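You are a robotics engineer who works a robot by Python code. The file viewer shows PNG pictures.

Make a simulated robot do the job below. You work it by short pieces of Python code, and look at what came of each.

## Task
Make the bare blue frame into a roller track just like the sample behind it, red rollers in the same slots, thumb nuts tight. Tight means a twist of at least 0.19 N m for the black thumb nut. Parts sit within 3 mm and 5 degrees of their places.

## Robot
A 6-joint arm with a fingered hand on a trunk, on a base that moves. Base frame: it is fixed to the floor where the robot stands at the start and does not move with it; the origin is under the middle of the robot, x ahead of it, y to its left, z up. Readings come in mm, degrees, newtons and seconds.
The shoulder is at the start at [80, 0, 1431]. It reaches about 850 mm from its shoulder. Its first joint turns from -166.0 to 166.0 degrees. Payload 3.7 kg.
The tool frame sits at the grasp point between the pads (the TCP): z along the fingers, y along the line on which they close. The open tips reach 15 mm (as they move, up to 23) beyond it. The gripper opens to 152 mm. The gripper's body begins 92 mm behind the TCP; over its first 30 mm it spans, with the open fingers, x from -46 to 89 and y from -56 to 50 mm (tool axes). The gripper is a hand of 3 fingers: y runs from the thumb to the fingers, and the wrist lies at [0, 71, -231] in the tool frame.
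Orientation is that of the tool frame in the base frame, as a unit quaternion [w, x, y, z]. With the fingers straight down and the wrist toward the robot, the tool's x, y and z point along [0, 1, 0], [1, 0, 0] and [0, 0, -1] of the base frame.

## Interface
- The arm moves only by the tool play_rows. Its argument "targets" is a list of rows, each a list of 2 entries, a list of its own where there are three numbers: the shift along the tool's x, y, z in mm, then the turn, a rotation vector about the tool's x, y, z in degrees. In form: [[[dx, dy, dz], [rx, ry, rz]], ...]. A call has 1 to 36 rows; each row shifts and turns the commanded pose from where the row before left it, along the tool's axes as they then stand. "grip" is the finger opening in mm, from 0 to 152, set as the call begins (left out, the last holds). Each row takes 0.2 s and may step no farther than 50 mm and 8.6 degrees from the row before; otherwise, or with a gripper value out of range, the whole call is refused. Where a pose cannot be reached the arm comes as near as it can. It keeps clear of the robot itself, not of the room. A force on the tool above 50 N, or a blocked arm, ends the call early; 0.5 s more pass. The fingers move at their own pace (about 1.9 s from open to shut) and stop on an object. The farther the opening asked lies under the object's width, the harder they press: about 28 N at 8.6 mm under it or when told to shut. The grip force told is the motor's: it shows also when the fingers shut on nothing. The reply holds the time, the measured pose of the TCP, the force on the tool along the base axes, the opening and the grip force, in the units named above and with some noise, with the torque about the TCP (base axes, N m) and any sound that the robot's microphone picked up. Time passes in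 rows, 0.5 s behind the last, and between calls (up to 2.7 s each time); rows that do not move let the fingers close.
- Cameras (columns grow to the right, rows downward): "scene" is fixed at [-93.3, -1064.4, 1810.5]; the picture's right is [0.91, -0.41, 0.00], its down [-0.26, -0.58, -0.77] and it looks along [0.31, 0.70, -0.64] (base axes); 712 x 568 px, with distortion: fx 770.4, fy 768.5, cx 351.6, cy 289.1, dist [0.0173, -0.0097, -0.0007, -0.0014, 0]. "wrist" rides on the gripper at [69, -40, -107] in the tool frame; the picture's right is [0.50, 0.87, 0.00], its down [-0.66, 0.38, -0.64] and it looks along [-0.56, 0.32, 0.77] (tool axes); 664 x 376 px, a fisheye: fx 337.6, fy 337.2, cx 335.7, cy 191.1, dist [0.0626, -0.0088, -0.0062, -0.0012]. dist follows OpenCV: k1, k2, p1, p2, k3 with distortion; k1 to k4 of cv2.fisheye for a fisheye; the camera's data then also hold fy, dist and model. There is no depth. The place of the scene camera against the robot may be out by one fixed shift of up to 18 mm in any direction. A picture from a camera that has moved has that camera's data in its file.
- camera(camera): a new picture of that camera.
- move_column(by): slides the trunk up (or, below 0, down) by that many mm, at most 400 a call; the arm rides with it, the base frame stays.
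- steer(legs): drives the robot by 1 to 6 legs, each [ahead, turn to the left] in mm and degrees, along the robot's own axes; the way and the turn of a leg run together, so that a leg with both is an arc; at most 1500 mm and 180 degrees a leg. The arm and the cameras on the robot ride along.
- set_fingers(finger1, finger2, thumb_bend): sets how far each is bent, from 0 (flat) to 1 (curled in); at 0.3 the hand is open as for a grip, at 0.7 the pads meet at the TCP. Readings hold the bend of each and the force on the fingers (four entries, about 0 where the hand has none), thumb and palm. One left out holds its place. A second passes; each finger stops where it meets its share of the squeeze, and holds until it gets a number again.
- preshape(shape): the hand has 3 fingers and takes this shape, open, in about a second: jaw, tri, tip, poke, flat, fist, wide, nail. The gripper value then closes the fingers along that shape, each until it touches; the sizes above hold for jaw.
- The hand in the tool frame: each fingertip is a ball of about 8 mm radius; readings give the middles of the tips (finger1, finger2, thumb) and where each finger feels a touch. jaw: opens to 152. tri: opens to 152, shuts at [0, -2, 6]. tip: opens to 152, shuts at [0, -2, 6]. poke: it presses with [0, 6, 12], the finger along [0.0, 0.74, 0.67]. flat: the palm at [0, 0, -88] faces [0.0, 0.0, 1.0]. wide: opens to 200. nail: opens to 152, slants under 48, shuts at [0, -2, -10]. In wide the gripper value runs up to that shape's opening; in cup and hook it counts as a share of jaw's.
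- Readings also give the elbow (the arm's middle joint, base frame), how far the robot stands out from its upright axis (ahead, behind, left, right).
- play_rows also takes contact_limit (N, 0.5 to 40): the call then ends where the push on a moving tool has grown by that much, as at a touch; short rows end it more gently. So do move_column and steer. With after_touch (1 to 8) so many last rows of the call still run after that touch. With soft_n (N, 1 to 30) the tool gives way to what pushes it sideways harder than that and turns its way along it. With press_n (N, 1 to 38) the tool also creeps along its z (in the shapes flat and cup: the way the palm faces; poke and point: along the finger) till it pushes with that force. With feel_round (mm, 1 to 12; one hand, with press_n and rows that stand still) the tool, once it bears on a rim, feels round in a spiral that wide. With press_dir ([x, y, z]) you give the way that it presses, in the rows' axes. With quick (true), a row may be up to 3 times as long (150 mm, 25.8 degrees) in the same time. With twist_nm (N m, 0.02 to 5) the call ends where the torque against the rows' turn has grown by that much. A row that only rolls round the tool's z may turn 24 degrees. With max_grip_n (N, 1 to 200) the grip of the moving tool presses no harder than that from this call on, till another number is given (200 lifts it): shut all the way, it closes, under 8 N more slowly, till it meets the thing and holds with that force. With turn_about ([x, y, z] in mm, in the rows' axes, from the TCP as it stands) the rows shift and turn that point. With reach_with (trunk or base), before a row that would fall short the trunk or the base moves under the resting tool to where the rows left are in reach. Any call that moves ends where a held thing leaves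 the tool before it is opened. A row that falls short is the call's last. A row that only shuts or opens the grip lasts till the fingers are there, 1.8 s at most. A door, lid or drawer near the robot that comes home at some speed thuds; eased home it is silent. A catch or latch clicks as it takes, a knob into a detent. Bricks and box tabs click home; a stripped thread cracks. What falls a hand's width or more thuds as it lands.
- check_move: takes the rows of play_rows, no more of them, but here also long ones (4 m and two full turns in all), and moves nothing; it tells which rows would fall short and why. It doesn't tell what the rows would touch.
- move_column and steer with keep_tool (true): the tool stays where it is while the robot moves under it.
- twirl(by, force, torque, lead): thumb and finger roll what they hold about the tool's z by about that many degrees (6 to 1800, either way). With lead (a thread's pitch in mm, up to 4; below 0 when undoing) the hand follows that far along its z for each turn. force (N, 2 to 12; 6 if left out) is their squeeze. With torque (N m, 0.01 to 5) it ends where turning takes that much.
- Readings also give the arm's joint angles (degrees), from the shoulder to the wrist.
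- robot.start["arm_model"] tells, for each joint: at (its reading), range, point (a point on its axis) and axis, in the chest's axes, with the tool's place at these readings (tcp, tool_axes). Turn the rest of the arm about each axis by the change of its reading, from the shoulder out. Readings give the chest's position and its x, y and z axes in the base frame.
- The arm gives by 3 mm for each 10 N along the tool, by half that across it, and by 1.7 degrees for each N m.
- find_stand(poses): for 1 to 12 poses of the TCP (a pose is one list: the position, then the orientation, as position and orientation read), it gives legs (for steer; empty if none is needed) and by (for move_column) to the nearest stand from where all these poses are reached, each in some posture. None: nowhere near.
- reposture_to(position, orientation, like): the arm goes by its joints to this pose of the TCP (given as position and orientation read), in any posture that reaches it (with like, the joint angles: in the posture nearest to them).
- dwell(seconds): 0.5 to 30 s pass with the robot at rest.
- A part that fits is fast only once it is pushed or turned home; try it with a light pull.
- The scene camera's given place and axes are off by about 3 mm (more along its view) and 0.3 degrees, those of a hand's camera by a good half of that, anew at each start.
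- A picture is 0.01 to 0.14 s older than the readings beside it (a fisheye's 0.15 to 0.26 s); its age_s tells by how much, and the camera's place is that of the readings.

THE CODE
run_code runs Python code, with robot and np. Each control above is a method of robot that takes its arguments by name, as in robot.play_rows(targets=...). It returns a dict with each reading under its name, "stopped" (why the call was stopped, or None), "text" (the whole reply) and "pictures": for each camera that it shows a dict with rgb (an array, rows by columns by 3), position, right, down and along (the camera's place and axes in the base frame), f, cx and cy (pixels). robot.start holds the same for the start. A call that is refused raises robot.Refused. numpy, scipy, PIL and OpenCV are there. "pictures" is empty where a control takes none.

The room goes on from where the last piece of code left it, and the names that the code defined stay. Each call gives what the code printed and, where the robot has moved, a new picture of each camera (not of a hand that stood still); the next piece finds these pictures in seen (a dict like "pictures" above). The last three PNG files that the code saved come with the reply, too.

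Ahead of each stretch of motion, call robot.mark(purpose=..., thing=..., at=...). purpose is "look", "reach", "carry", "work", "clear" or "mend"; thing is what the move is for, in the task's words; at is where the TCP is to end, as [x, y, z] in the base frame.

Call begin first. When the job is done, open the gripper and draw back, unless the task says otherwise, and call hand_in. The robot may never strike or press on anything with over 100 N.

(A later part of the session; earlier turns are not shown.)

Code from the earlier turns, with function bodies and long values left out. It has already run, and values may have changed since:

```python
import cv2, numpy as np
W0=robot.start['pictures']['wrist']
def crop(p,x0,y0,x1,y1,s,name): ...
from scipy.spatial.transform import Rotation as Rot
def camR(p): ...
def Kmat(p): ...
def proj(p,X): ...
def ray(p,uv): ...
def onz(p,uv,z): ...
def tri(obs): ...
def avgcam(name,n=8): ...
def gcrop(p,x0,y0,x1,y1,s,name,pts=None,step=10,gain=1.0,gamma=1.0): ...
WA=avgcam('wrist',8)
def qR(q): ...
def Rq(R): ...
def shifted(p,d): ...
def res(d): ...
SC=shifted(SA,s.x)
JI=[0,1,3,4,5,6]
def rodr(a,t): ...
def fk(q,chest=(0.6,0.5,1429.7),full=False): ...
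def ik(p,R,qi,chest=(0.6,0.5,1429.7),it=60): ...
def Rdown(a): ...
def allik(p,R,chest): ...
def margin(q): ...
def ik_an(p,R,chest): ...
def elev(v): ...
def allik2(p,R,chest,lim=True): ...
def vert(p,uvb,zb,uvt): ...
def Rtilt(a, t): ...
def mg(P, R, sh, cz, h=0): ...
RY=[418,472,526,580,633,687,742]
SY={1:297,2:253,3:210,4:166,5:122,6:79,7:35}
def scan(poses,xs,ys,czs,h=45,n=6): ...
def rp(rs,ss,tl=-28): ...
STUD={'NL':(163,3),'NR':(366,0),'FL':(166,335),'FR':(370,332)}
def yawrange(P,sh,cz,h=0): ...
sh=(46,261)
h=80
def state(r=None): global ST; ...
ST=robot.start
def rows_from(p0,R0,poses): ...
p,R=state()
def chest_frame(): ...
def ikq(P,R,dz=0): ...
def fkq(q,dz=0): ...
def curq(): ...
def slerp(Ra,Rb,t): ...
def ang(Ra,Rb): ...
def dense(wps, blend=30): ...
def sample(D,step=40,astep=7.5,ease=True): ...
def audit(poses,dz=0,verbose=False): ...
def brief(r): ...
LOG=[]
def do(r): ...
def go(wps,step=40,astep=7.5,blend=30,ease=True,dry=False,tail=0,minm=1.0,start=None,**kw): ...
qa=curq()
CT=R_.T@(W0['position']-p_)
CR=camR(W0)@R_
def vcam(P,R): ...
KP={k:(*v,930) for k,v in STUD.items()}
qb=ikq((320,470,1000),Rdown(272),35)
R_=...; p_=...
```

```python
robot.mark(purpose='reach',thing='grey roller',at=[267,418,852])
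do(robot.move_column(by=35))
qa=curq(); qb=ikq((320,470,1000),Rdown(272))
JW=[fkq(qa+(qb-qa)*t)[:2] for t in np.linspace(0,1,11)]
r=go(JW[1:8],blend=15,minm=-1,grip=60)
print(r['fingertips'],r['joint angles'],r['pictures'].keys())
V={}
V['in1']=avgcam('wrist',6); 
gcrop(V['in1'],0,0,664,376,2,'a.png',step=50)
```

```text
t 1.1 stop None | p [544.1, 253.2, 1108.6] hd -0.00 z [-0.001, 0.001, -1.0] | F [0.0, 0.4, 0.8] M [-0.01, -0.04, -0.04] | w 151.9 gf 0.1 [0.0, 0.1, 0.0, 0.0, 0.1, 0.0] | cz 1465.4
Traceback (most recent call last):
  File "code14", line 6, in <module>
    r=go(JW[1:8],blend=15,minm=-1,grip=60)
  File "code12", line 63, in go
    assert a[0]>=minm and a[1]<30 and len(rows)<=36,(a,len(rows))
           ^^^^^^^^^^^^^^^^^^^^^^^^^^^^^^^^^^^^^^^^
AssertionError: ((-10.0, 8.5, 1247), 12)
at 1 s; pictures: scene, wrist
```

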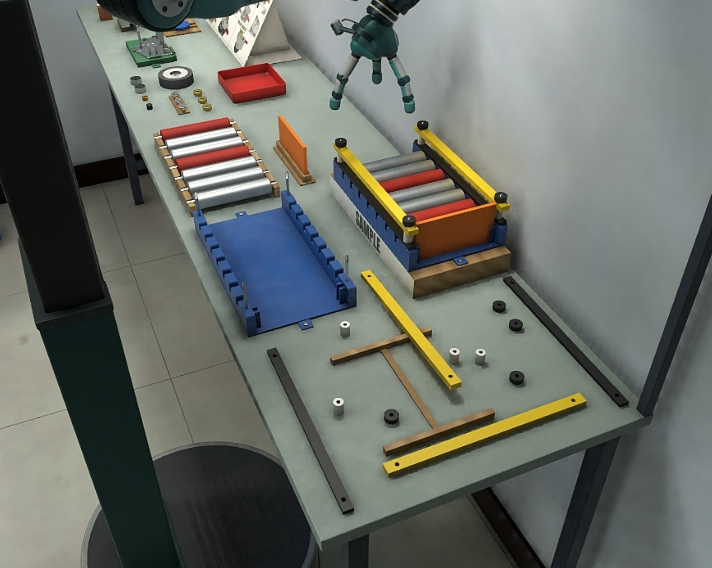

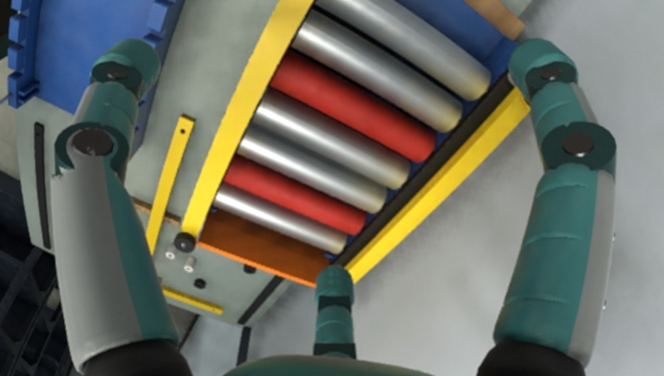

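```python
V={}; V['st2']=avgcam('wrist',6); V['st']=WA
SB=avgcam('scene',10)
rows=go(JW[1:8],blend=15,dry=2)
print(robot.check_move(targets=rows)['text'])
print(JW[7][0],Rq(JW[7][1]),qa+(qb-qa)*.7)
```

```text
[ 545.  258. 1104.] tilt 1 [ -26.   67.   24.   20. -125.   34.]
[ 548.  268. 1094.] tilt 5 [ -28.   67.   22.   20. -120.   39.]
[ 550.  283. 1080.] tilt 9 [ -30.   67.   20.   19. -114.   45.]
[ 548.  299. 1069.] tilt 13 [ -32.   66.   21.   19. -108.   53.]
[ 544.  315. 1058.] tilt 16 [ -34.   63.   24.   19. -105.   61.]
[ 535.  331. 1048.] tilt 18 [ -37.   61.   29.   19. -101.   69.]
[ 523.  347. 1039.] tilt 19 [-39.  57.  33.  20. -98.  77.]
[ 508.  363. 1031.] tilt 20 [-42.  54.  38.  20. -95.  86.]
[ 489.  379. 1023.] tilt 20 [-44.  51.  44.  20. -92.  94.]
[ 468.  394. 1016.] tilt 19 [-46.  48.  49.  20. -89. 102.]
[ 452.  405. 1012.] tilt 17 [-48.  46.  52.  21. -86. 108.]
[ 445.  410. 1009.] tilt 17 [-49.  45.  54.  21. -85. 111.]
rows 12 audit (-10.0, 8.5, 1247)
would fall short: row 7, 8, 9, 10, 11, 12 (row 7: joint 3 at its end (1 is at the shoulder); short by 11.0 mm and 4.0 degrees; another posture of the arm reaches the last pose; with reach_with the robot looks for a place from which the rows are in reach)
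fingertips at the last pose, as now bent (base frame): [[527.0, 407.0, 1020.0], [398.0, 339.0, 1008.0], [409.0, 482.0, 979.0]]
[ 444.59  409.83 1009.38] [0.12783186935315455, 0.9620875692462049, 0.2300019049489935, 0.07173315829824414] [-48.71  44.74  53.4   20.5  -85.3  110.83]
at 1 s; pictures: scene, wrist
```

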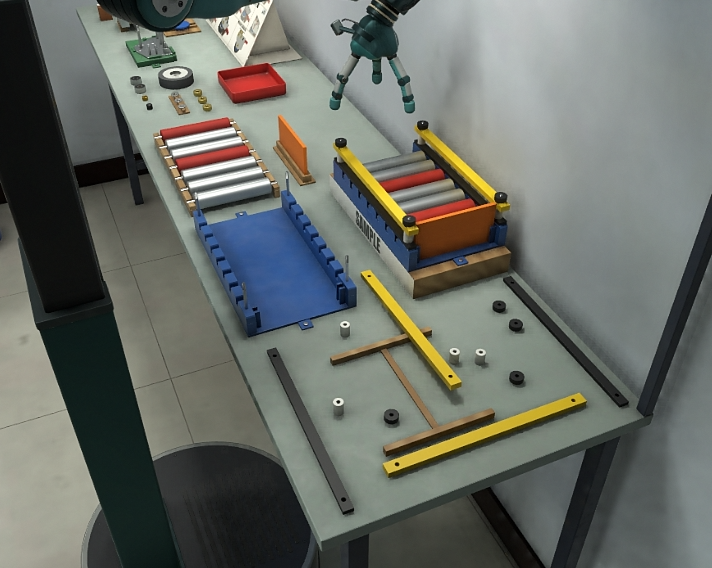

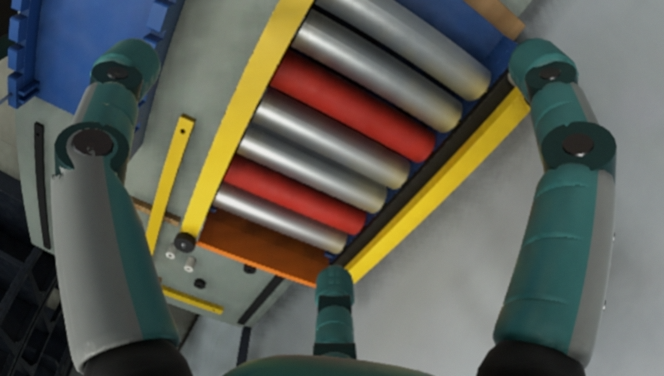

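```python
Pm=JW[7][0]+[0,0,15]; Rm=JW[7][1]; qm=ikq(Pm,Rm); print(qm)
for t in np.linspace(0,1,8):
    p_,R_,_=fkq(qa+(qm-qa)*t); print(p_.round(0),(p_+np.array(ST['fingertips'])@R_.T).round(0).tolist())
like=[float(x) for x in (qm[0],qm[1],0,qm[2],qm[3],qm[4],qm[5])]
r=do(robot.reposture_to(position=Pm.tolist(),orientation=Rq(Rm),like=like))
print(r['joint angles'])
V['in1']=avgcam('wrist',6); S_in1=avgcam('scene',6); ST_in1=ST
gcrop(V['in1'],0,0,664,376,2,'a.png',step=50)
```

```text
[-48.7   44.82  56.49  20.45 -88.28 111.93]
[ 543.  254. 1107.] [[584.0, 327.0, 1101.0], [584.0, 180.0, 1101.0], [459.0, 253.0, 1102.0]]
[ 550.  276. 1088.] [[602.0, 343.0, 1083.0], [582.0, 197.0, 1092.0], [468.0, 285.0, 1074.0]]
[ 551.  298. 1073.] [[611.0, 357.0, 1070.0], [570.0, 217.0, 1082.0], [472.0, 319.0, 1051.0]]
[ 543.  321. 1060.] [[612.0, 370.0, 1061.0], [549.0, 238.0, 1072.0], [471.0, 352.0, 1032.0]]
[ 528.  344. 1049.] [[604.0, 381.0, 1054.0], [521.0, 260.0, 1061.0], [464.0, 386.0, 1017.0]]
[ 507.  366. 1040.] [[587.0, 391.0, 1049.0], [485.0, 285.0, 1049.0], [451.0, 419.0, 1006.0]]
[ 478.  388. 1031.] [[561.0, 399.0, 1043.0], [444.0, 311.0, 1036.0], [433.0, 451.0, 999.0]]
[ 445.  410. 1024.] [[528.0, 407.0, 1036.0], [398.0, 339.0, 1025.0], [410.0, 480.0, 996.0]]
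t 3.2 stop None | p [443.2, 410.2, 1024.6] hd -62.44 z [0.199, -0.213, -0.957] | F [-0.1, -0.7, -0.3] M [-0.02, -0.05, 0.01] | w 151.9 gf 0.0 [0.0, 0.1, 0.0, 0.1, 0.0, 0.0] | cz 1465.8
[-48.8, 45.0, 0.0, 56.0, 20.4, -88.0, 111.9]
at 3 s; pictures: scene, wrist, a.png
```

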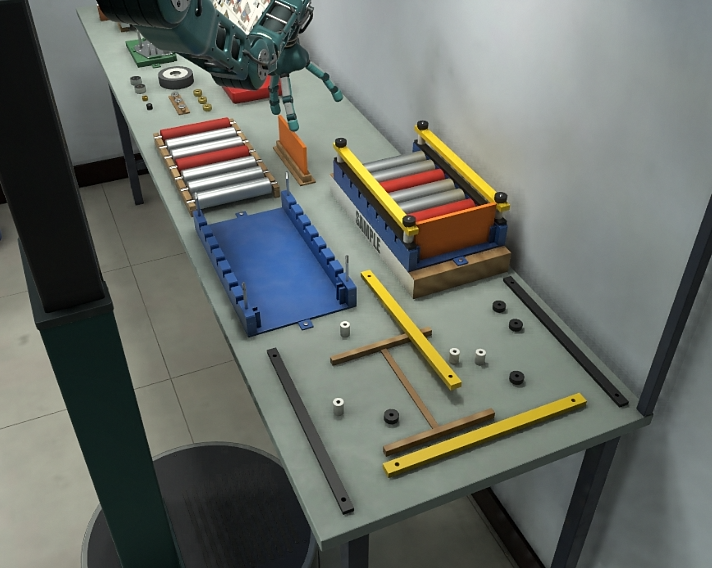

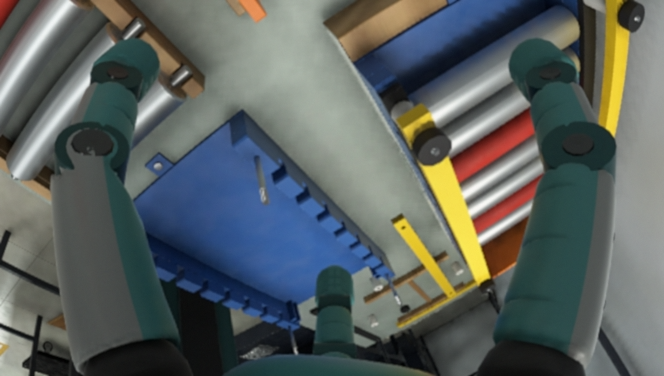

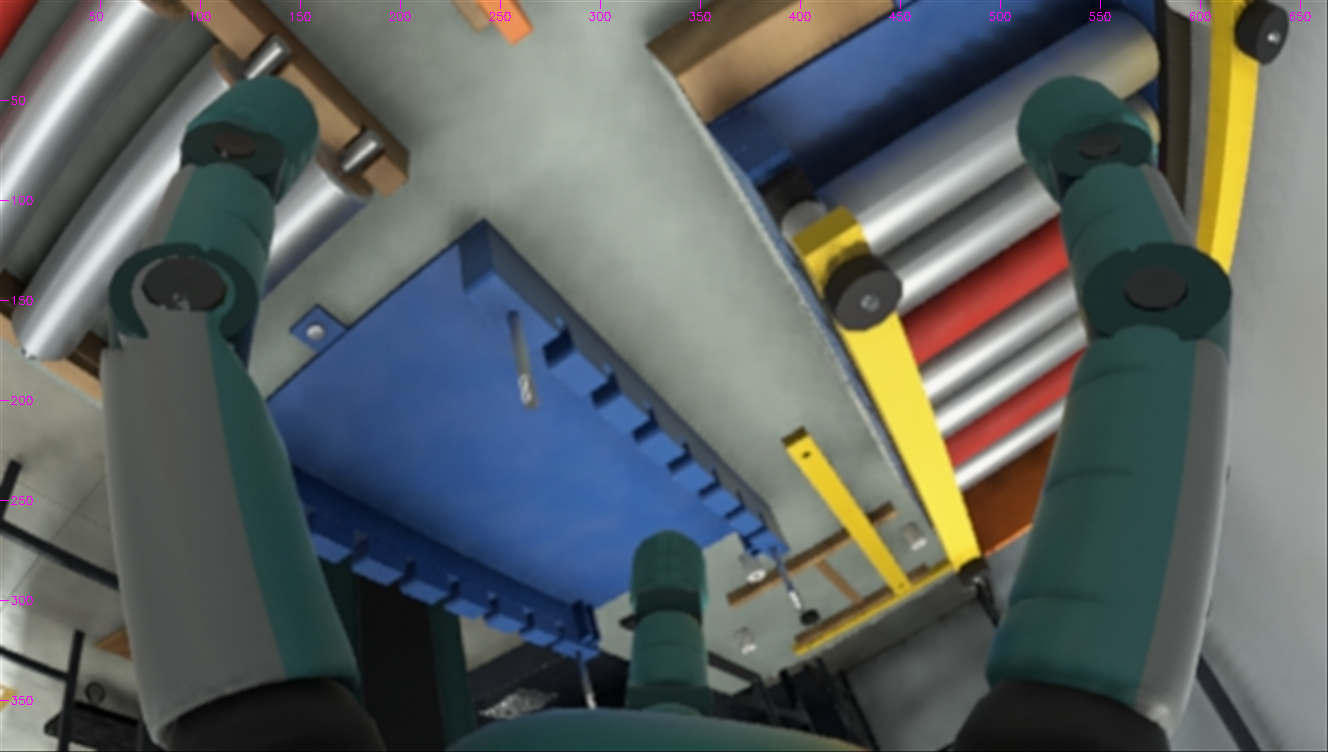

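```python
r=go([(np.array([320,470,1000.]),Rdown(272))],grip=56)
print(r['fingertips'],r['joint angles'],r['bend'])
ps=[robot.camera(camera='wrist') for _ in range(6)]
print(ps[0].keys()); print(np.array([p['pictures']['wrist']['position'] for p in ps])); print(np.array([p['pictures']['wrist']['along'] for p in ps])*1000)
V['in2']=avgcam('wrist',8); S_in2=avgcam('scene',6); ST_in2=ST
gcrop(V['in2'],0,0,664,376,2,'a.png',step=50)
```

```text
t 5.1 stop None | p [321.7, 470.2, 1000.5] hd -88.05 z [-0.006, 0.002, -1.0] | F [-0.3, 0.3, -0.2] M [-0.03, 0.01, 0.01] | w 60.6 gf 10.0 [0.1, 0.1, 0.0, 0.0, 0.0, 0.0] | cz 1465.8
[[32.3, 18.9, 6.7], [-31.5, 18.5, 7.2], [0.3, -41.7, 7.6]] [-58.4, 31.2, 0.0, 74.8, 22.2, -72.4, 146.3] [0.55, 0.55, 0.53]
dict_keys(['stopped', 'text', 'taken', 'pictures'])
[[ 389.3  512.8 1105.9]
 [ 389.3  512.8 1105.9]
 [ 389.3  512.8 1105.9]
 [ 389.3  512.8 1105.9]
 [ 389.3  512.8 1105.9]
 [ 389.3  512.8 1105.9]]
[[-551.8 -339.9 -761.6]
 [-551.8 -339.9 -761.6]
 [-551.8 -339.9 -761.6]
 [-551.8 -339.9 -761.6]
 [-551.8 -339.9 -761.6]
 [-551.8 -339.9 -761.6]]
at 5 s; pictures: scene, wrist, a.png
```

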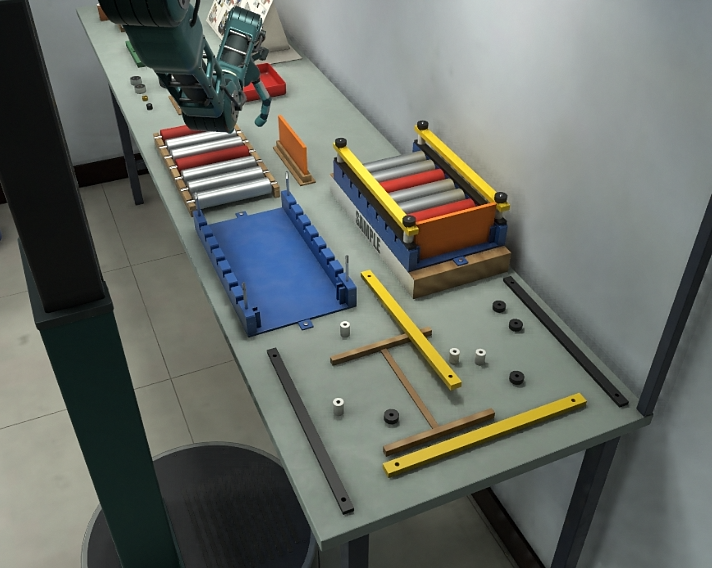

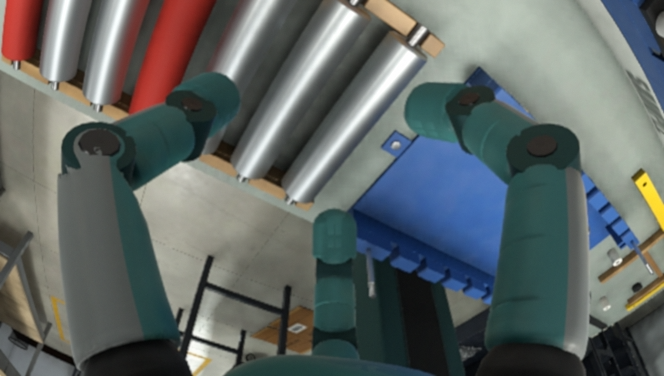

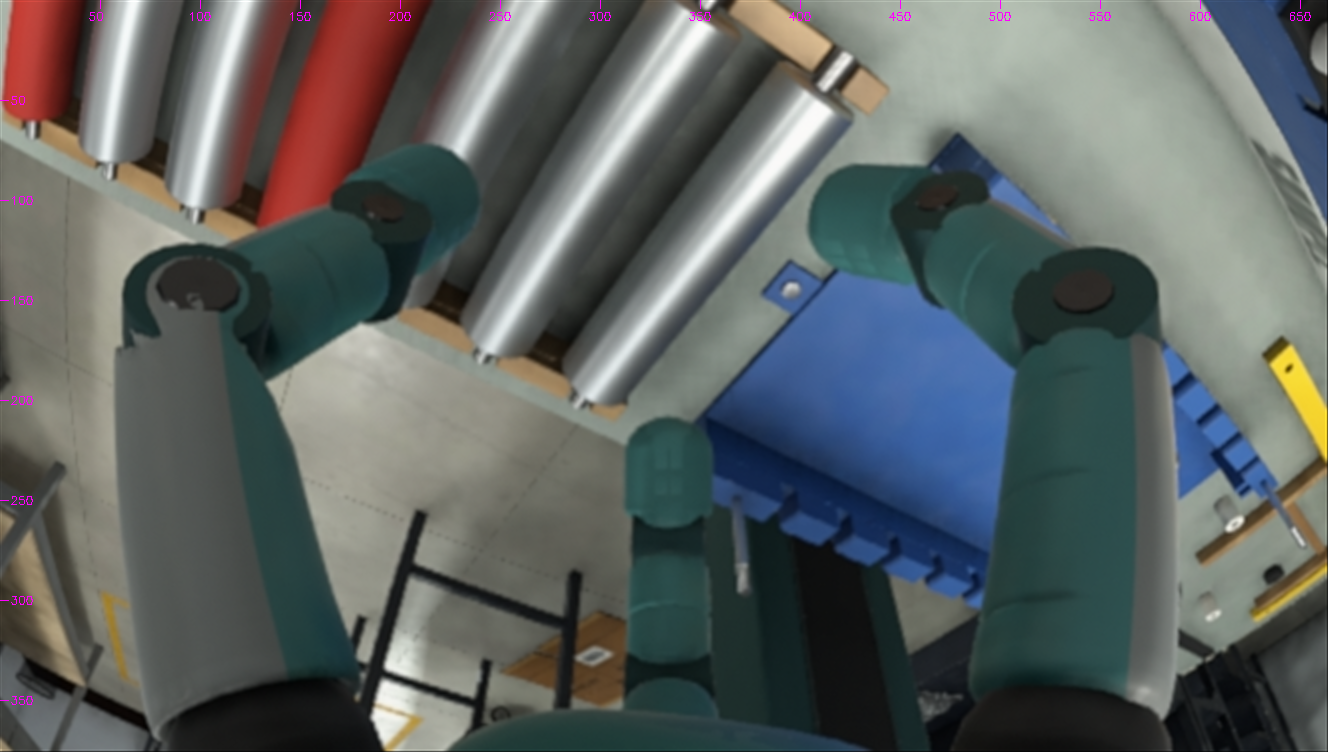

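```python
CT0=np.array([69.28,-40,-107.0])
def cam2tool(p):
    R=camR(p).T@CR; return np.array(p['position'])-R@CT0,R
for k,s in (('st',robot.start),('in1',ST_in1),('in2',ST_in2)):
    p_,R_=cam2tool(V[k]); print(k,p_,s['position'],np.degrees(Rot.from_matrix(R_.T@qR(s['orientation'])).as_rotvec()))
TC=dict(W0); TC['position']=CT0; TC['right'],TC['down'],TC['along']=CR
def onplane(p,uv,P0,n):
    v=ray(p,uv)[0]; o=np.array(p['position']); return o+v*np.dot(np.array(P0)-o,n)/np.dot(v,n)
u1=np.array([np.cos(np.pi/6),np.sin(np.pi/6),0]); t1=np.array([u1[1],-u1[0],0])
for nm,uv,off in (('mid60',(542,145),12),('dist60',(467,98),10),('mid152',(577.5,144),12),('dist152',(550,73),10),('tipend60',(404,110),0)):
    X=onplane(TC,uv,t1*off,t1); print(nm,X@u1,X[2])
print(proj(TC,ST['fingertips']))
def triv(d): 
    X,e=tri([(V[k] if k in V else SC,uv) for k,uv in d.items()]); print(X,[x.tolist() for x in e]); return X
triv({'in1':(157.8,165.3),'in2':(395.7,144.2)}); triv({'in1':(157.8,165.3),'in2':(395.7,144.2),'S':(241,213.3)})
triv({'in1':(242,109.5),'in2':(478.7,66.3)})
triv({'st':(172.5,144.7),'in1':(403.2,227.3),'in2':(644.5,184)})
gcrop(V['in2'],220,0,470,220,5,'a.png',pts=proj(V['in2'],ST['fingertips']@qR(ST['orientation']).T+np.array(ST['position'])))
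gcrop(V['in1'],100,10,330,230,5,'b.png')
gcrop(V['in1'],380,80,480,180,9,'c.png',gamma=0.7)
```

```text
st [ 542.65  254.67 1072.56] [542.4, 253.8, 1072.3] [-0.  0. -0.]
in1 [ 443.35  410.63 1024.08] [443.2, 410.2, 1024.6] [0.07 0.08 0.07]
in2 [320.79 470.4  999.33] [321.7, 470.2, 1000.5] [0.11 0.02 0.04]
mid60 63.615500242011706 -44.94925875384004
dist60 55.444498678084074 -7.515453119418993
mid152 70.89507164877398 -49.55505648471447
dist152 83.18826257483113 -14.012915805906871
tipend60 33.17589254821528 21.853671773088337
[[420.58 123.33]
 [336.78 223.43]
 [242.93 116.53]]
[289.11 394.79 867.17] [[1.4, 3.7], [-2.1, -3.8]]
[265.45 373.11 821.05] [[8.1, 0.3], [-5.6, -1.2], [-1.5, -1.0]]
[379.24 375.78 853.21] [[1.1, 3.0], [-1.9, -3.0]]
[421.45  28.6  821.5 ] [[-2.1, -3.4], [7.2, -0.5], [-4.3, 1.0]]
at 5 s; pictures: a.png, b.png, c.png
```

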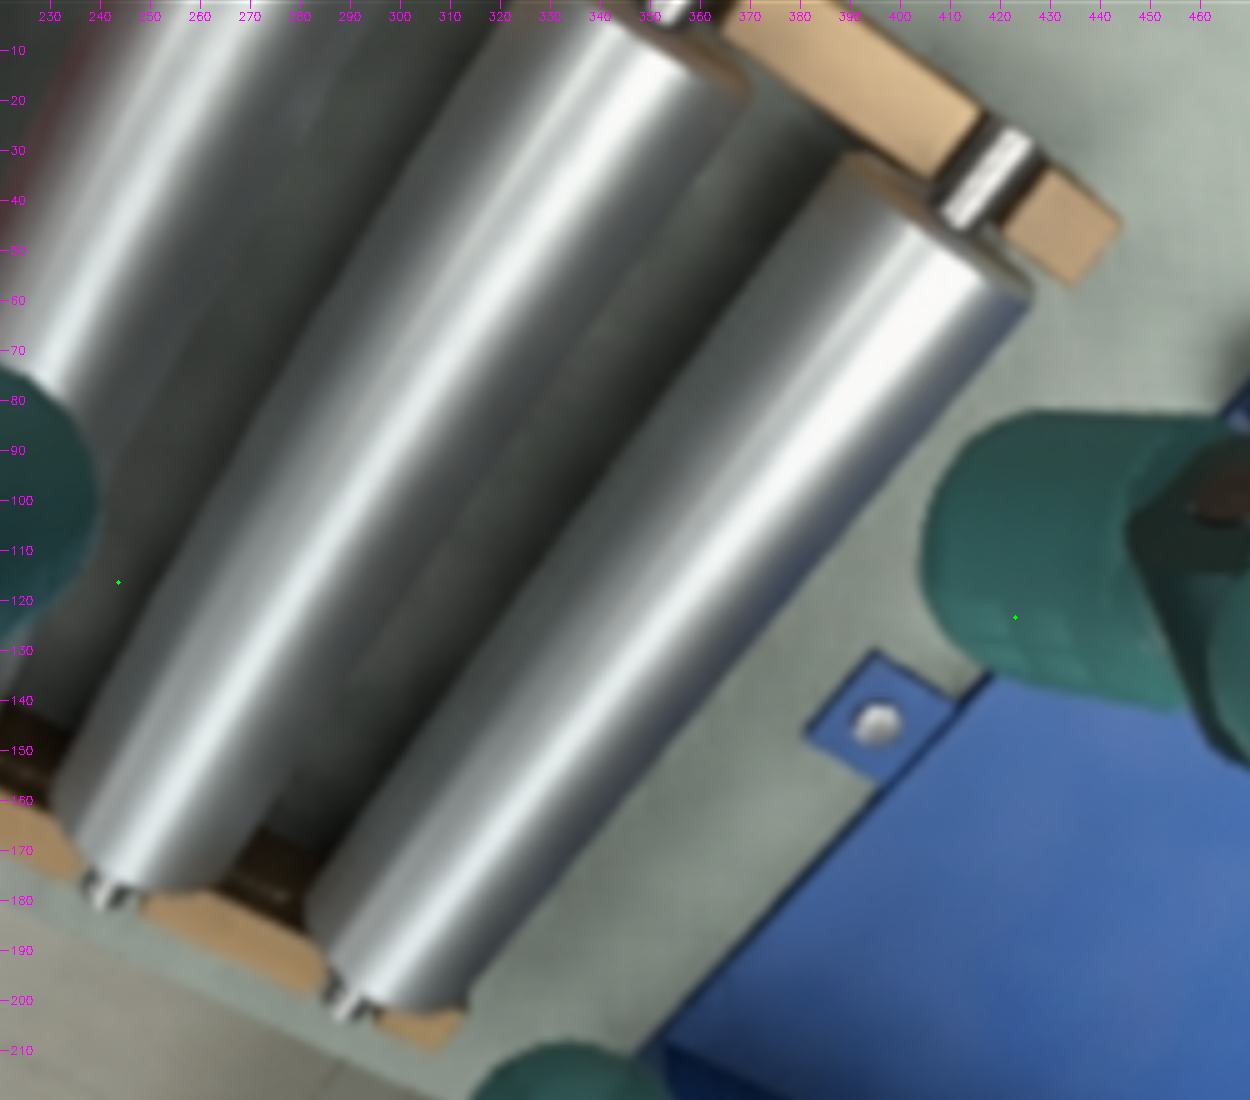

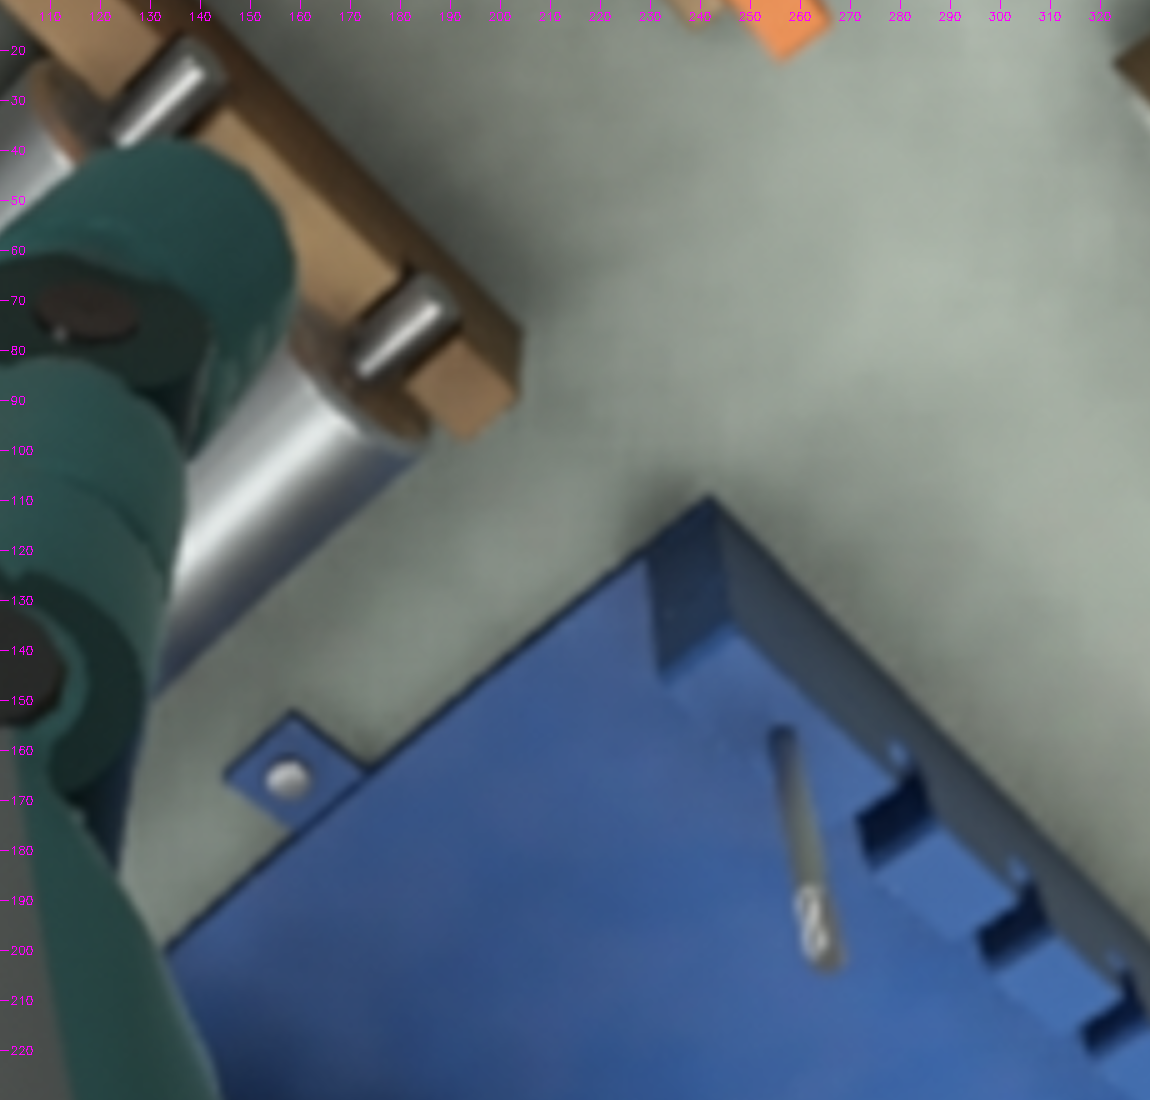

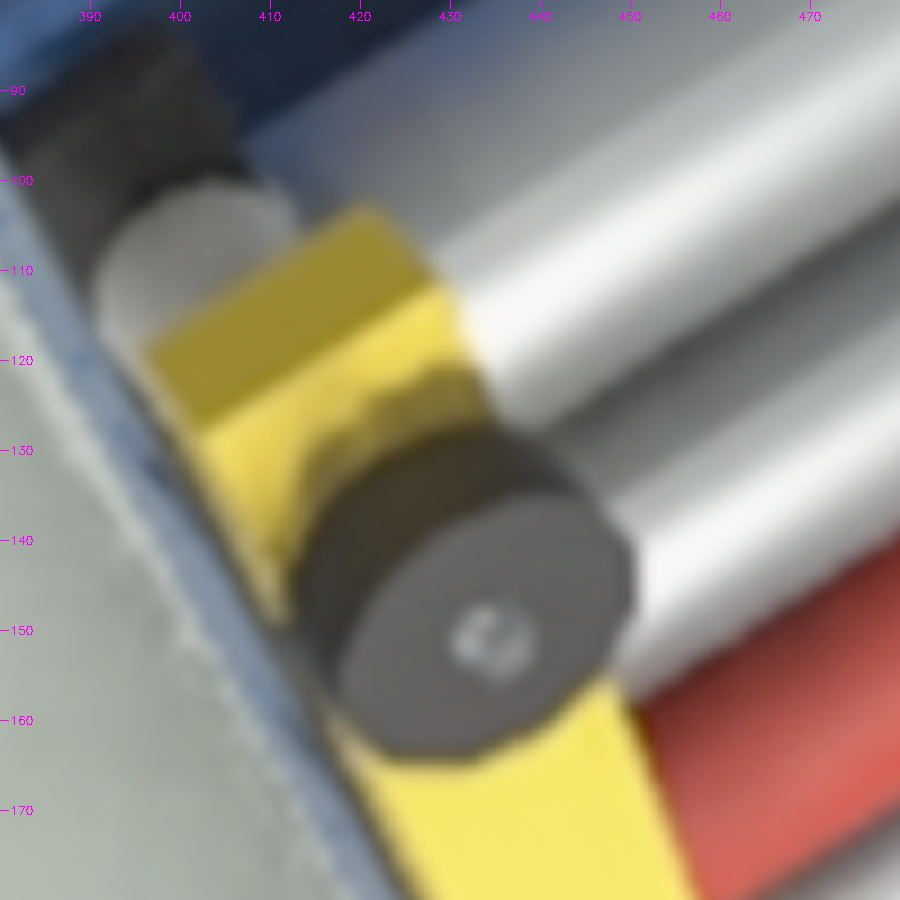

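```python
r=robot.camera(camera='wrist'); print({k:v for k,v in r['pictures']['wrist'].items() if k!='rgb'}, r['taken'])
print({k:v for k,v in seen['wrist'].items() if k!='rgb'})
V['in2b']=avgcam('wrist',8)
print(cam2tool(V['in2b'])[0], np.abs(V['in2b']['rgb'].astype(float)-V['in2']['rgb']).mean())
gcrop(V['in2b'],220,0,470,220,5,'a.png')
```

```text
{'position': array([ 389.3,  512.8, 1105.9]), 'right': array([ 0.53, -0.85, -0.  ]), 'down': array([-0.64, -0.41,  0.65]), 'along': array([-0.55, -0.34, -0.76]), 'f': 337.6, 'cx': 335.7, 'cy': 191.1, 'fy': 337.2, 'dist': array([ 0.06, -0.01, -0.01, -0.  ]), 'model': 'fisheye', 'age_s': 0.239} 
{'position': array([ 389.3,  512.8, 1105.9]), 'right': array([ 0.53, -0.85, -0.  ]), 'down': array([-0.64, -0.41,  0.65]), 'along': array([-0.55, -0.34, -0.76]), 'f': 337.6, 'cx': 335.7, 'cy': 191.1, 'fy': 337.2, 'dist': array([ 0.06, -0.01, -0.01, -0.  ]), 'model': 'fisheye', 'age_s': 0.239}
[320.79 470.4  999.33] 0.7454178415790823
at 5 s; pictures: a.png
```

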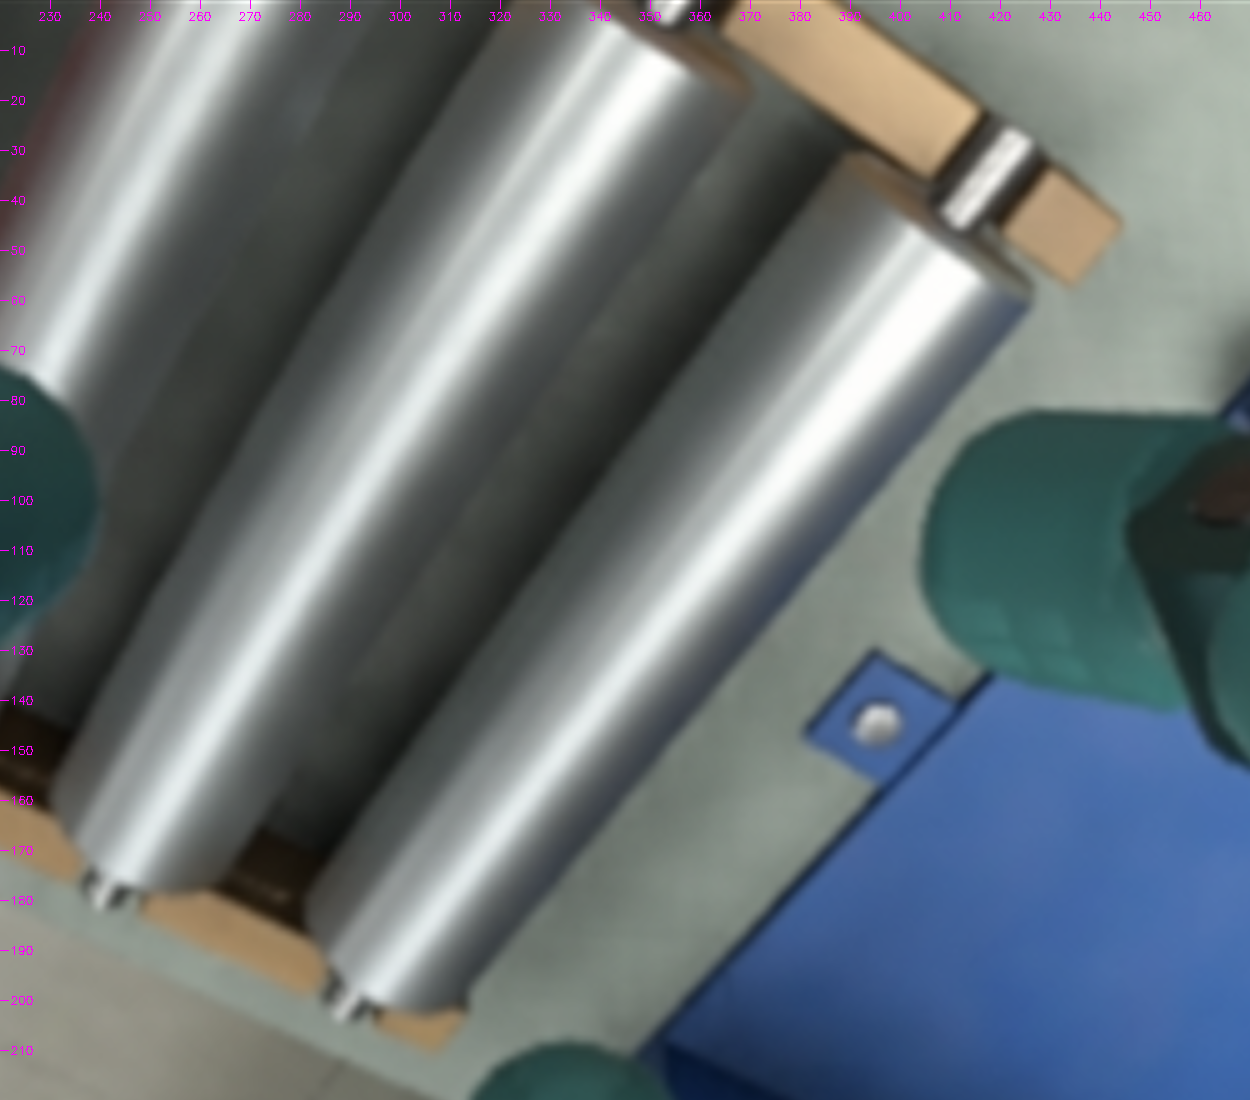

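```python
r=do(robot.steer(legs=[[0,80],[200,0]],keep_tool=True))
print(r['robot x, y, heading'],r['joint angles'],r['fingertips'],r['chest position'],r['chest axes'])
r=do(robot.dwell(seconds=0.5))
V['in3']=avgcam('wrist',8); print(cam2tool(V['in3'])[0]); S_in3=avgcam('scene',8); ST_in3=ST
gcrop(V['in3'],0,0,664,376,2,'a.png',step=50)
```

```text
t 21.5 stop stopped in leg 2: the robot was blocked (the scanner: something stands in the base's way); the commanded pose is now the measured one | p [321.8, 470.0, 1000.3] hd -88.05 z [-0.002, 0.002, -1.0] | F [-1.0, -0.4, 0.8] M [-0.02, 0.0, 0.0] | w 55.2 gf 0.1 [0.1, 0.1, 0.1, 0.0, 0.0, 0.1] | cz 1465.4
[18.2, 100.0, 80.6] [43.7, 14.6, 0.0, 102.1, 31.9, -91.0, 133.1] [[31.3, 17.2, 6.6], [-32.5, 17.3, 6.1], [-0.2, -37.2, 5.1]] [15.9, 98.8, 1465.4] [[0.1625, 0.9867, 0.0], [-0.9867, 0.1625, 0.0001], [0.0001, 0.0, 1.0]]
t 22.1 stop None | p [321.8, 470.1, 1000.2] hd -88.05 z [-0.002, 0.002, -1.0] | F [0.2, 1.0, -0.5] M [0.02, 0.01, 0.0] | w 55.2 gf 0.1 [0.0, 0.0, 0.0, 0.1, 0.0, 0.1] | cz 1465.4
[ 321.27  471.16 1000.27]
at 22 s; pictures: scene, wrist, a.png
```

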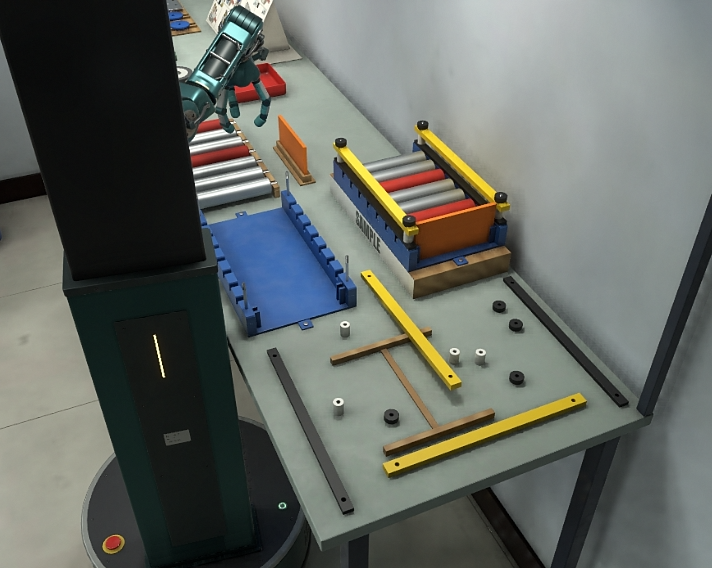

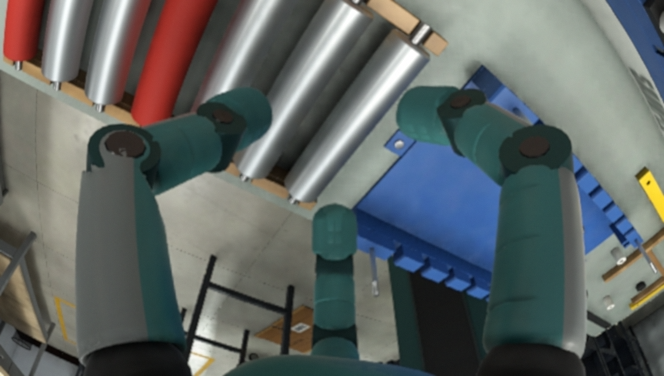

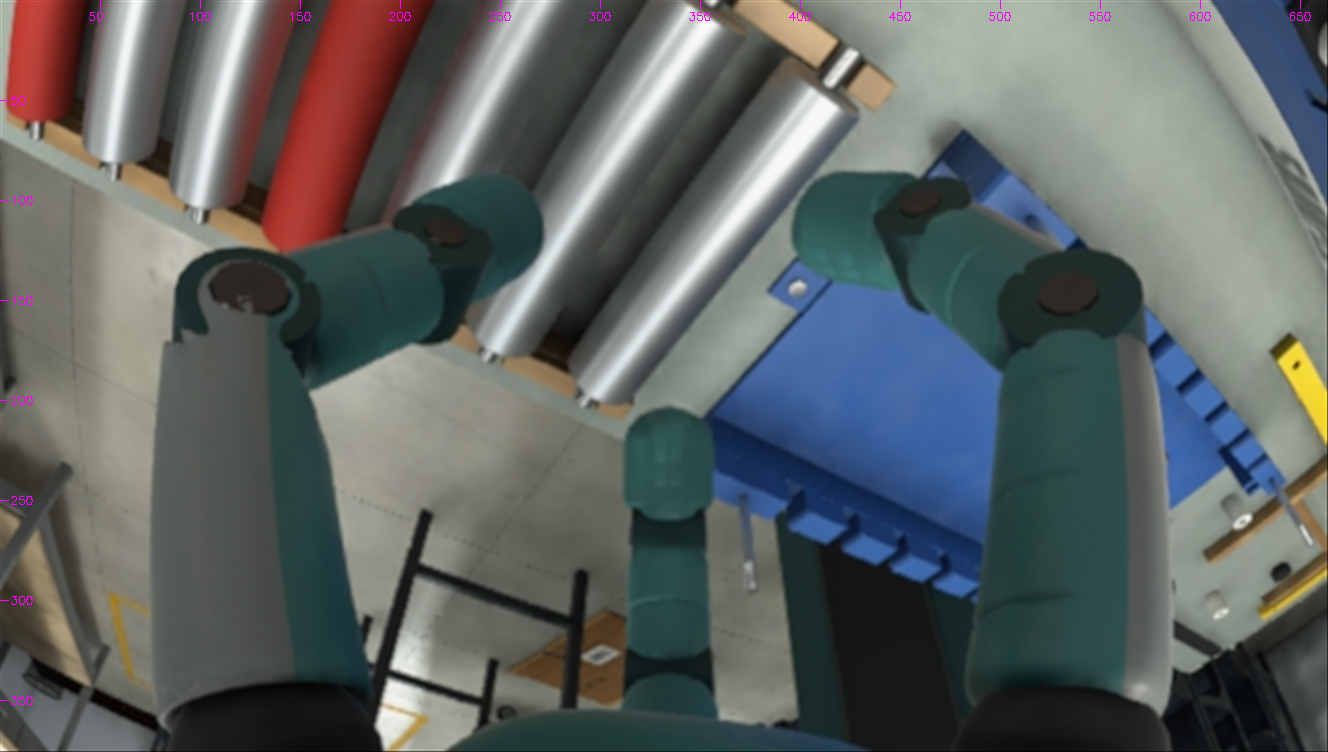

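```python
gcrop(S_in3,40,230,320,568,3.5,'a.png',gamma=0.55,step=20)
c,A=chest_frame()
for z in (950,1000,1020,1040,1060):
    X=onz(SC,[(64,294),(216,266)],z); print(z,((X-c)@A)[:,:2].round(0).tolist(), onz(SC,[(40,329),(113,311),(18,239)],z)[:,:2].round(0).tolist())
print(ST['stands out'])
print('leg',onz(SC,[(138,203)],0))
```

```text
950 [[-54.0, 143.0], [-42.0, -119.0]] [[-183.0, -7.0], [-66.0, -10.0], [-189.0, 269.0]]
1000 [[-119.0, 130.0], [-108.0, -116.0]] [[-178.0, -68.0], [-68.0, -72.0], [-183.0, 191.0]]
1020 [[-145.0, 125.0], [-134.0, -115.0]] [[-176.0, -93.0], [-69.0, -96.0], [-181.0, 160.0]]
1040 [[-171.0, 120.0], [-160.0, -114.0]] [[-174.0, -118.0], [-70.0, -121.0], [-179.0, 129.0]]
1060 [[-197.0, 115.0], [-186.0, -113.0]] [[-172.0, -142.0], [-71.0, -145.0], [-177.0, 98.0]]
[493.0, 268.0, 304.0, 327.0]
leg [[ 200.19 1808.76    0.  ]]
at 22 s; pictures: a.png
```

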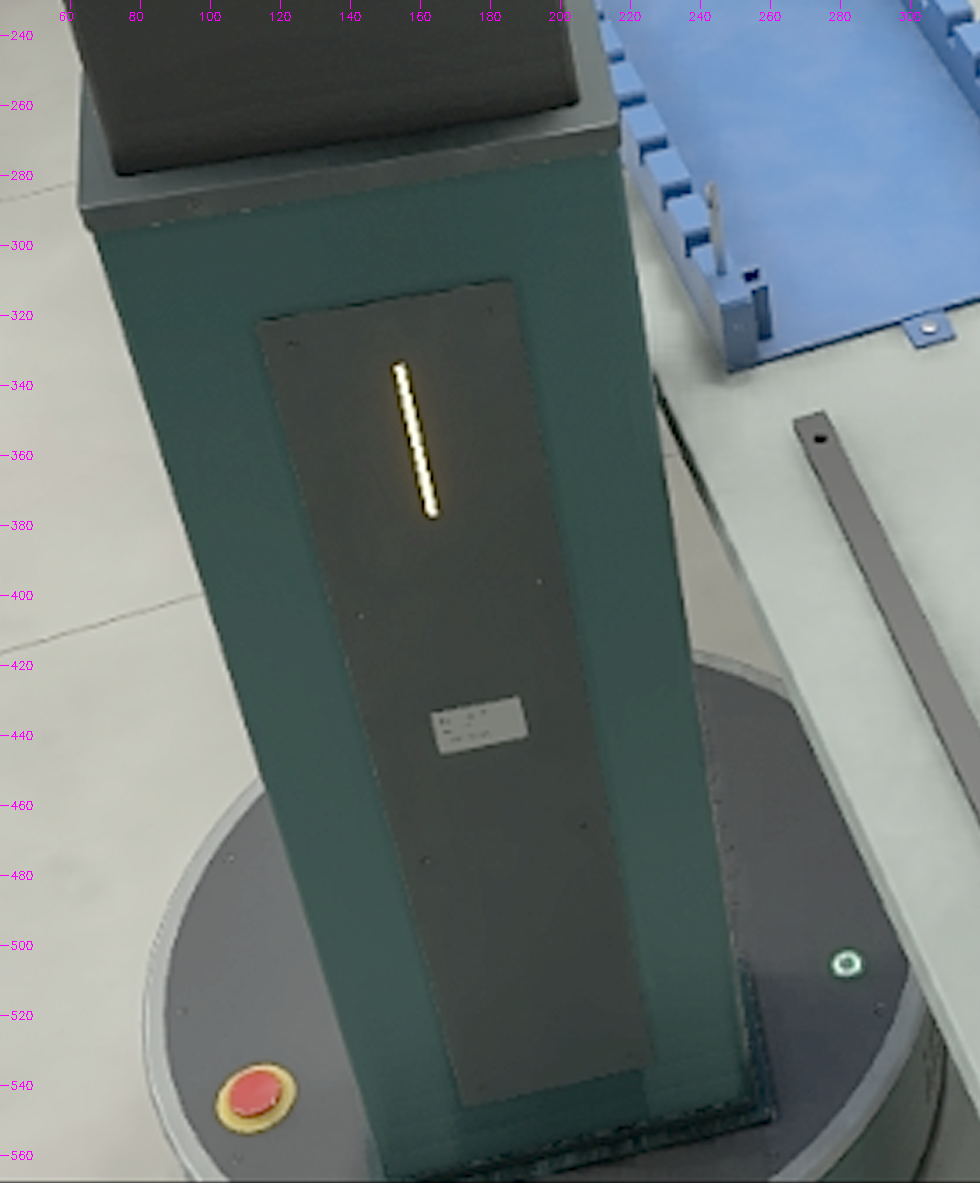

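```python
def arc_end(x,y,h,d,t,n=20):
    out=[]
    for i in range(n):
        hm=np.radians(h+t/n/2); x+=d/n*np.cos(hm); y+=d/n*np.sin(hm); h+=t/n
        hr=np.radians(h); out.append(max(x+a*np.cos(hr)-b*np.sin(hr) for a in (-70,-172) for b in (-114,114)))
    return x,y,h,out
def virt(poses,x,y,h,cz):
    c,A=chest_frame(); Rz=rodr(np.array([0,0,1.]),np.radians(h)); M=A@Rz.T
    return [(M@(np.array(p,float)-[x,y,cz])+c,M@R) for p,R in poses]
for d,t in ((115,-35),(100,-28),(130,-42),(90,-25)):
    x,y,h,o=arc_end(16,99,80.6,d,t); sh=(x+80*np.cos(np.radians(h)),y+80*np.sin(np.radians(h))); print(d,t,np.round([x,y,h]),np.round(sh),'corner',np.round(o[::4]+o[-1:]))
    for nm,P,R in [('r0',(267,418,855),Rtilt(270,20)),('r6',(269,742,855),Rtilt(270,0)),('over',(266,335,960),Rtilt(270,-15)),('over',(266,335,960),Rtilt(270,-30))]+[('s%d'%s,(265,SY[s],z),Rtilt(270,-30)) for s in (1,3,5,7) for z in (860,915)]:
        m,q=mg(P,R,sh,1465,h); print('   ',nm,P[2],None if q is None else q.round(0))
```

```text
115 -35 [ 67. 200.  46.] [123. 257.] corner [115. 109. 105. 102. 100. 100.]
    r0 855 [ 39. -23. 101.  61. -79.  82.]
    r6 855 [-25.  28.  48.  20. -40. 150.]
    over 960 [  20.  -22.  134.   23. -100.  122.]
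    over 960 [   3.  -16.  129.    8. -106.  135.]
    s1 860 [ 12. -21. 110.   8. -84. 123.]
    s1 915 [ 12. -22. 123.   8. -95. 125.]
    s3 860 [ 43. -26. 113.  10. -87.  92.]
    s3 915 [ 43. -27. 126.  10. -98.  94.]
    s5 860 [ 75. -22. 111.   9. -94.  60.]
    s5 915 [  75.  -23.  123.    9. -105.   62.]
    s7 860 [ 95. -13. 104.   7. -99.  41.]
    s7 915 [  95.  -13.  116.    7. -111.   42.]
100 -28 [ 55. 190.  53.] [104. 253.] corner [116. 111. 108. 105. 104. 103.]
    r0 855 [ 46. -20.  99.  61. -79.  84.]
    r6 855 [-16.  31.  42.  23. -38. 145.]
    over 960 [  28.  -19.  132.   23. -101.  121.]
    over 960 [  13.  -13.  126.    8. -106.  133.]
    s1 860 [ 21. -18. 108.   9. -85. 121.]
    s1 915 [ 21. -18. 120.   9. -97. 123.]
    s3 860 [ 49. -23. 111.  10. -88.  93.]
    s3 915 [  49.  -23.  124.   10. -100.   96.]
    s5 860 [ 78. -20. 109.   9. -94.  65.]
    s5 915 [  78.  -20.  122.    9. -106.   67.]
    s7 860 [ 98. -11. 103.   7. -99.  45.]
    s7 915 [  98.  -11.  115.    7. -110.   47.]
130 -42 [ 80. 209.  39.] [143. 259.] corner [115. 108. 102.  98.  97.  97.]
    r0 855 [ 32. -26. 103.  62. -78.  81.]
    r6 855 [-34.  26.  51.  17. -40. 154.]
    over 960 [ 10. -26. 136.  22. -97. 124.]
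    over 960 [  -8.  -19.  130.    7. -104.  139.]
    s1 860 [  1. -24. 112.   8. -82. 126.]
    s1 915 [  1. -25. 124.   8. -94. 128.]
    s3 860 [ 36. -29. 115.  10. -85.  92.]
    s3 915 [ 36. -30. 127.  10. -97.  94.]
    s5 860 [ 73. -25. 113.   8. -93.  56.]
    s5 915 [  73.  -26.  125.    9. -105.   58.]
    s7 860 [ 93. -15. 106.   6. -99.  36.]
    s7 915 [  93.  -15.  118.    6. -111.   38.]
90 -25 [ 49. 182.  56.] [ 95. 248.] corner [116. 112. 108. 106. 104. 104.]
    r0 855 [ 47. -19.  98.  61. -78.  85.]
    r6 855 [-12.  34.  37.  25. -36. 142.]
    over 960 [  31.  -17.  130.   23. -102.  122.]
    over 960 [  16.  -11.  125.    8. -107.  132.]
    s1 860 [ 24. -16. 107.   9. -85. 121.]
    s1 915 [ 24. -17. 119.   9. -97. 123.]
    s3 860 [ 50. -21. 110.  10. -88.  95.]
    s3 915 [  50.  -21.  122.   10. -100.   97.]
    s5 860 [ 78. -19. 109.   9. -94.  67.]
    s5 915 [  78.  -19.  121.   10. -105.   69.]
    s7 860 [ 99. -11. 102.   7. -98.  48.]
    s7 915 [  99.  -11.  114.    8. -110.   49.]
at 22 s; pictures: none, as the robot has not moved
```

```python
x,y,h,o=arc_end(16,99,80.6,105,-30); print(x,y,h)
test=[((267,418,900),Rtilt(270,20)),((267,418,855),Rtilt(270,20)),((267,418,945),Rtilt(270,5)),((266,335,960),Rtilt(270,-15))]+[((265,SY[s],z),Rtilt(270,-30)) for s,z in ((1,920),(3,920),(3,860),(3,920),(5,920),(7,915),(7,860),(7,915),(3,930))]+[((266,335,960),Rtilt(270,-15)),((269,742,900),Rdown(270)),((269,742,855),Rdown(270))]
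print(robot.check_move(targets=rows_from(*state(),virt(test,x,y,h,1465)))['text'])
```

```text
58.88339473349323 193.53591896916006 50.599999999999994
would fall short: row 6, 7, 8, 9, 10, 11, 12, 13 (row 6: the arm would meet the robot's body; short by 52.0 mm and 0.0 degrees; another posture of the arm reaches the last pose; with reach_with the robot looks for a place from which the rows are in reach)
fingertips at the last pose, as now bent (base frame): [[-42.0, 678.0, 849.0], [-96.0, 647.0, 850.0], [-96.0, 711.0, 850.0]]
at 22 s; pictures: scene, wrist
```

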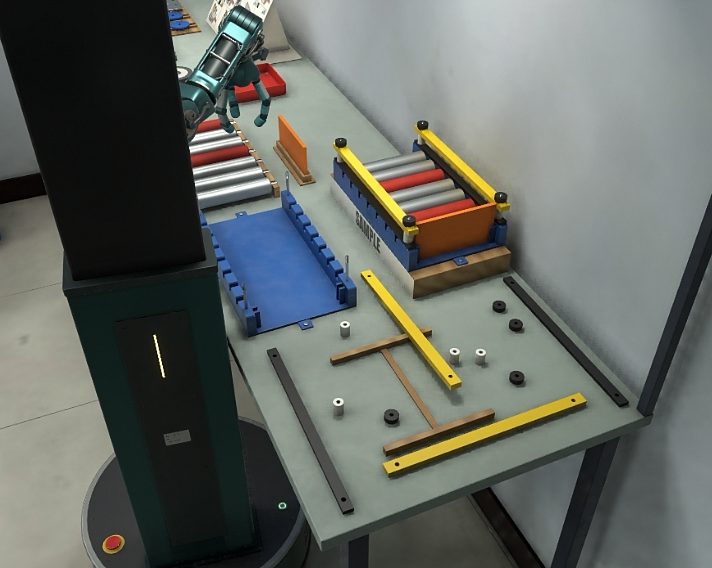

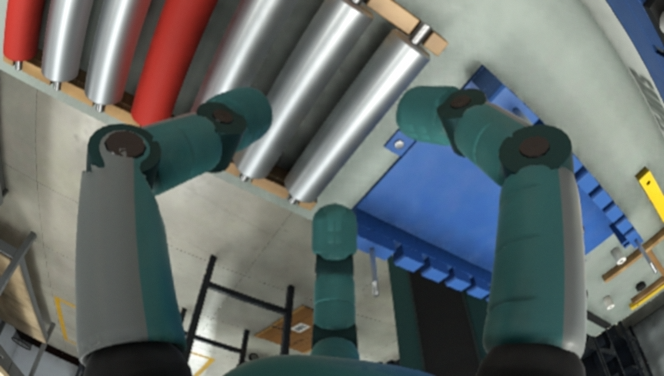

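```python
import re
def first_short(poses):
    t=robot.check_move(targets=rows_from(*state(),poses))['text']
    m=re.search(r'would fall short: row (\d+)',t)
    return (int(m.group(1))-1 if m else None),t
qa=curq()
for j1 in (0,30,50,70,90,110):
  for j3 in (100,122):
    q1=np.array([j1,5,j3,10,-90,100.]); pre=[fkq(qa+(q1-qa)*t)[:2] for t in np.linspace(0,1,6)[1:]]
    j2s=list(range(0,-48,-2)); ps=[fkq(np.array([j1,j2,j3,10,-90,100.]))[:2] for j2 in j2s]
    i,t=first_short(pre+ps)
    print(j1,j3,None if i is None else (j2s[i-5] if i>=5 else 'pre'),re.search(r'\(row.*?;.*?;',t).group(0) if i is not None else '')
```

```text
0 100 -24 (row 18: the arm would meet the robot's body; short by 14.0 mm and 1.0 degrees;
0 122 -24 (row 18: the arm would meet the robot's body; short by 11.0 mm and 1.0 degrees;
30 100 -24 (row 18: the arm would meet the robot's body; short by 19.0 mm and 2.0 degrees;
30 122 -24 (row 18: the arm would meet the robot's body; short by 16.0 mm and 2.0 degrees;
50 100 -40 (row 26: the arm would meet the robot's body; short by 14.0 mm and 1.0 degrees;
50 122 -46 (row 29: the arm would meet the robot's body; short by 9.0 mm and 1.0 degrees;
70 100 None 
70 122 None 
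90 100 None 
90 122 None 
110 100 None 
110 122 None
at 22 s; pictures: scene, wrist
```

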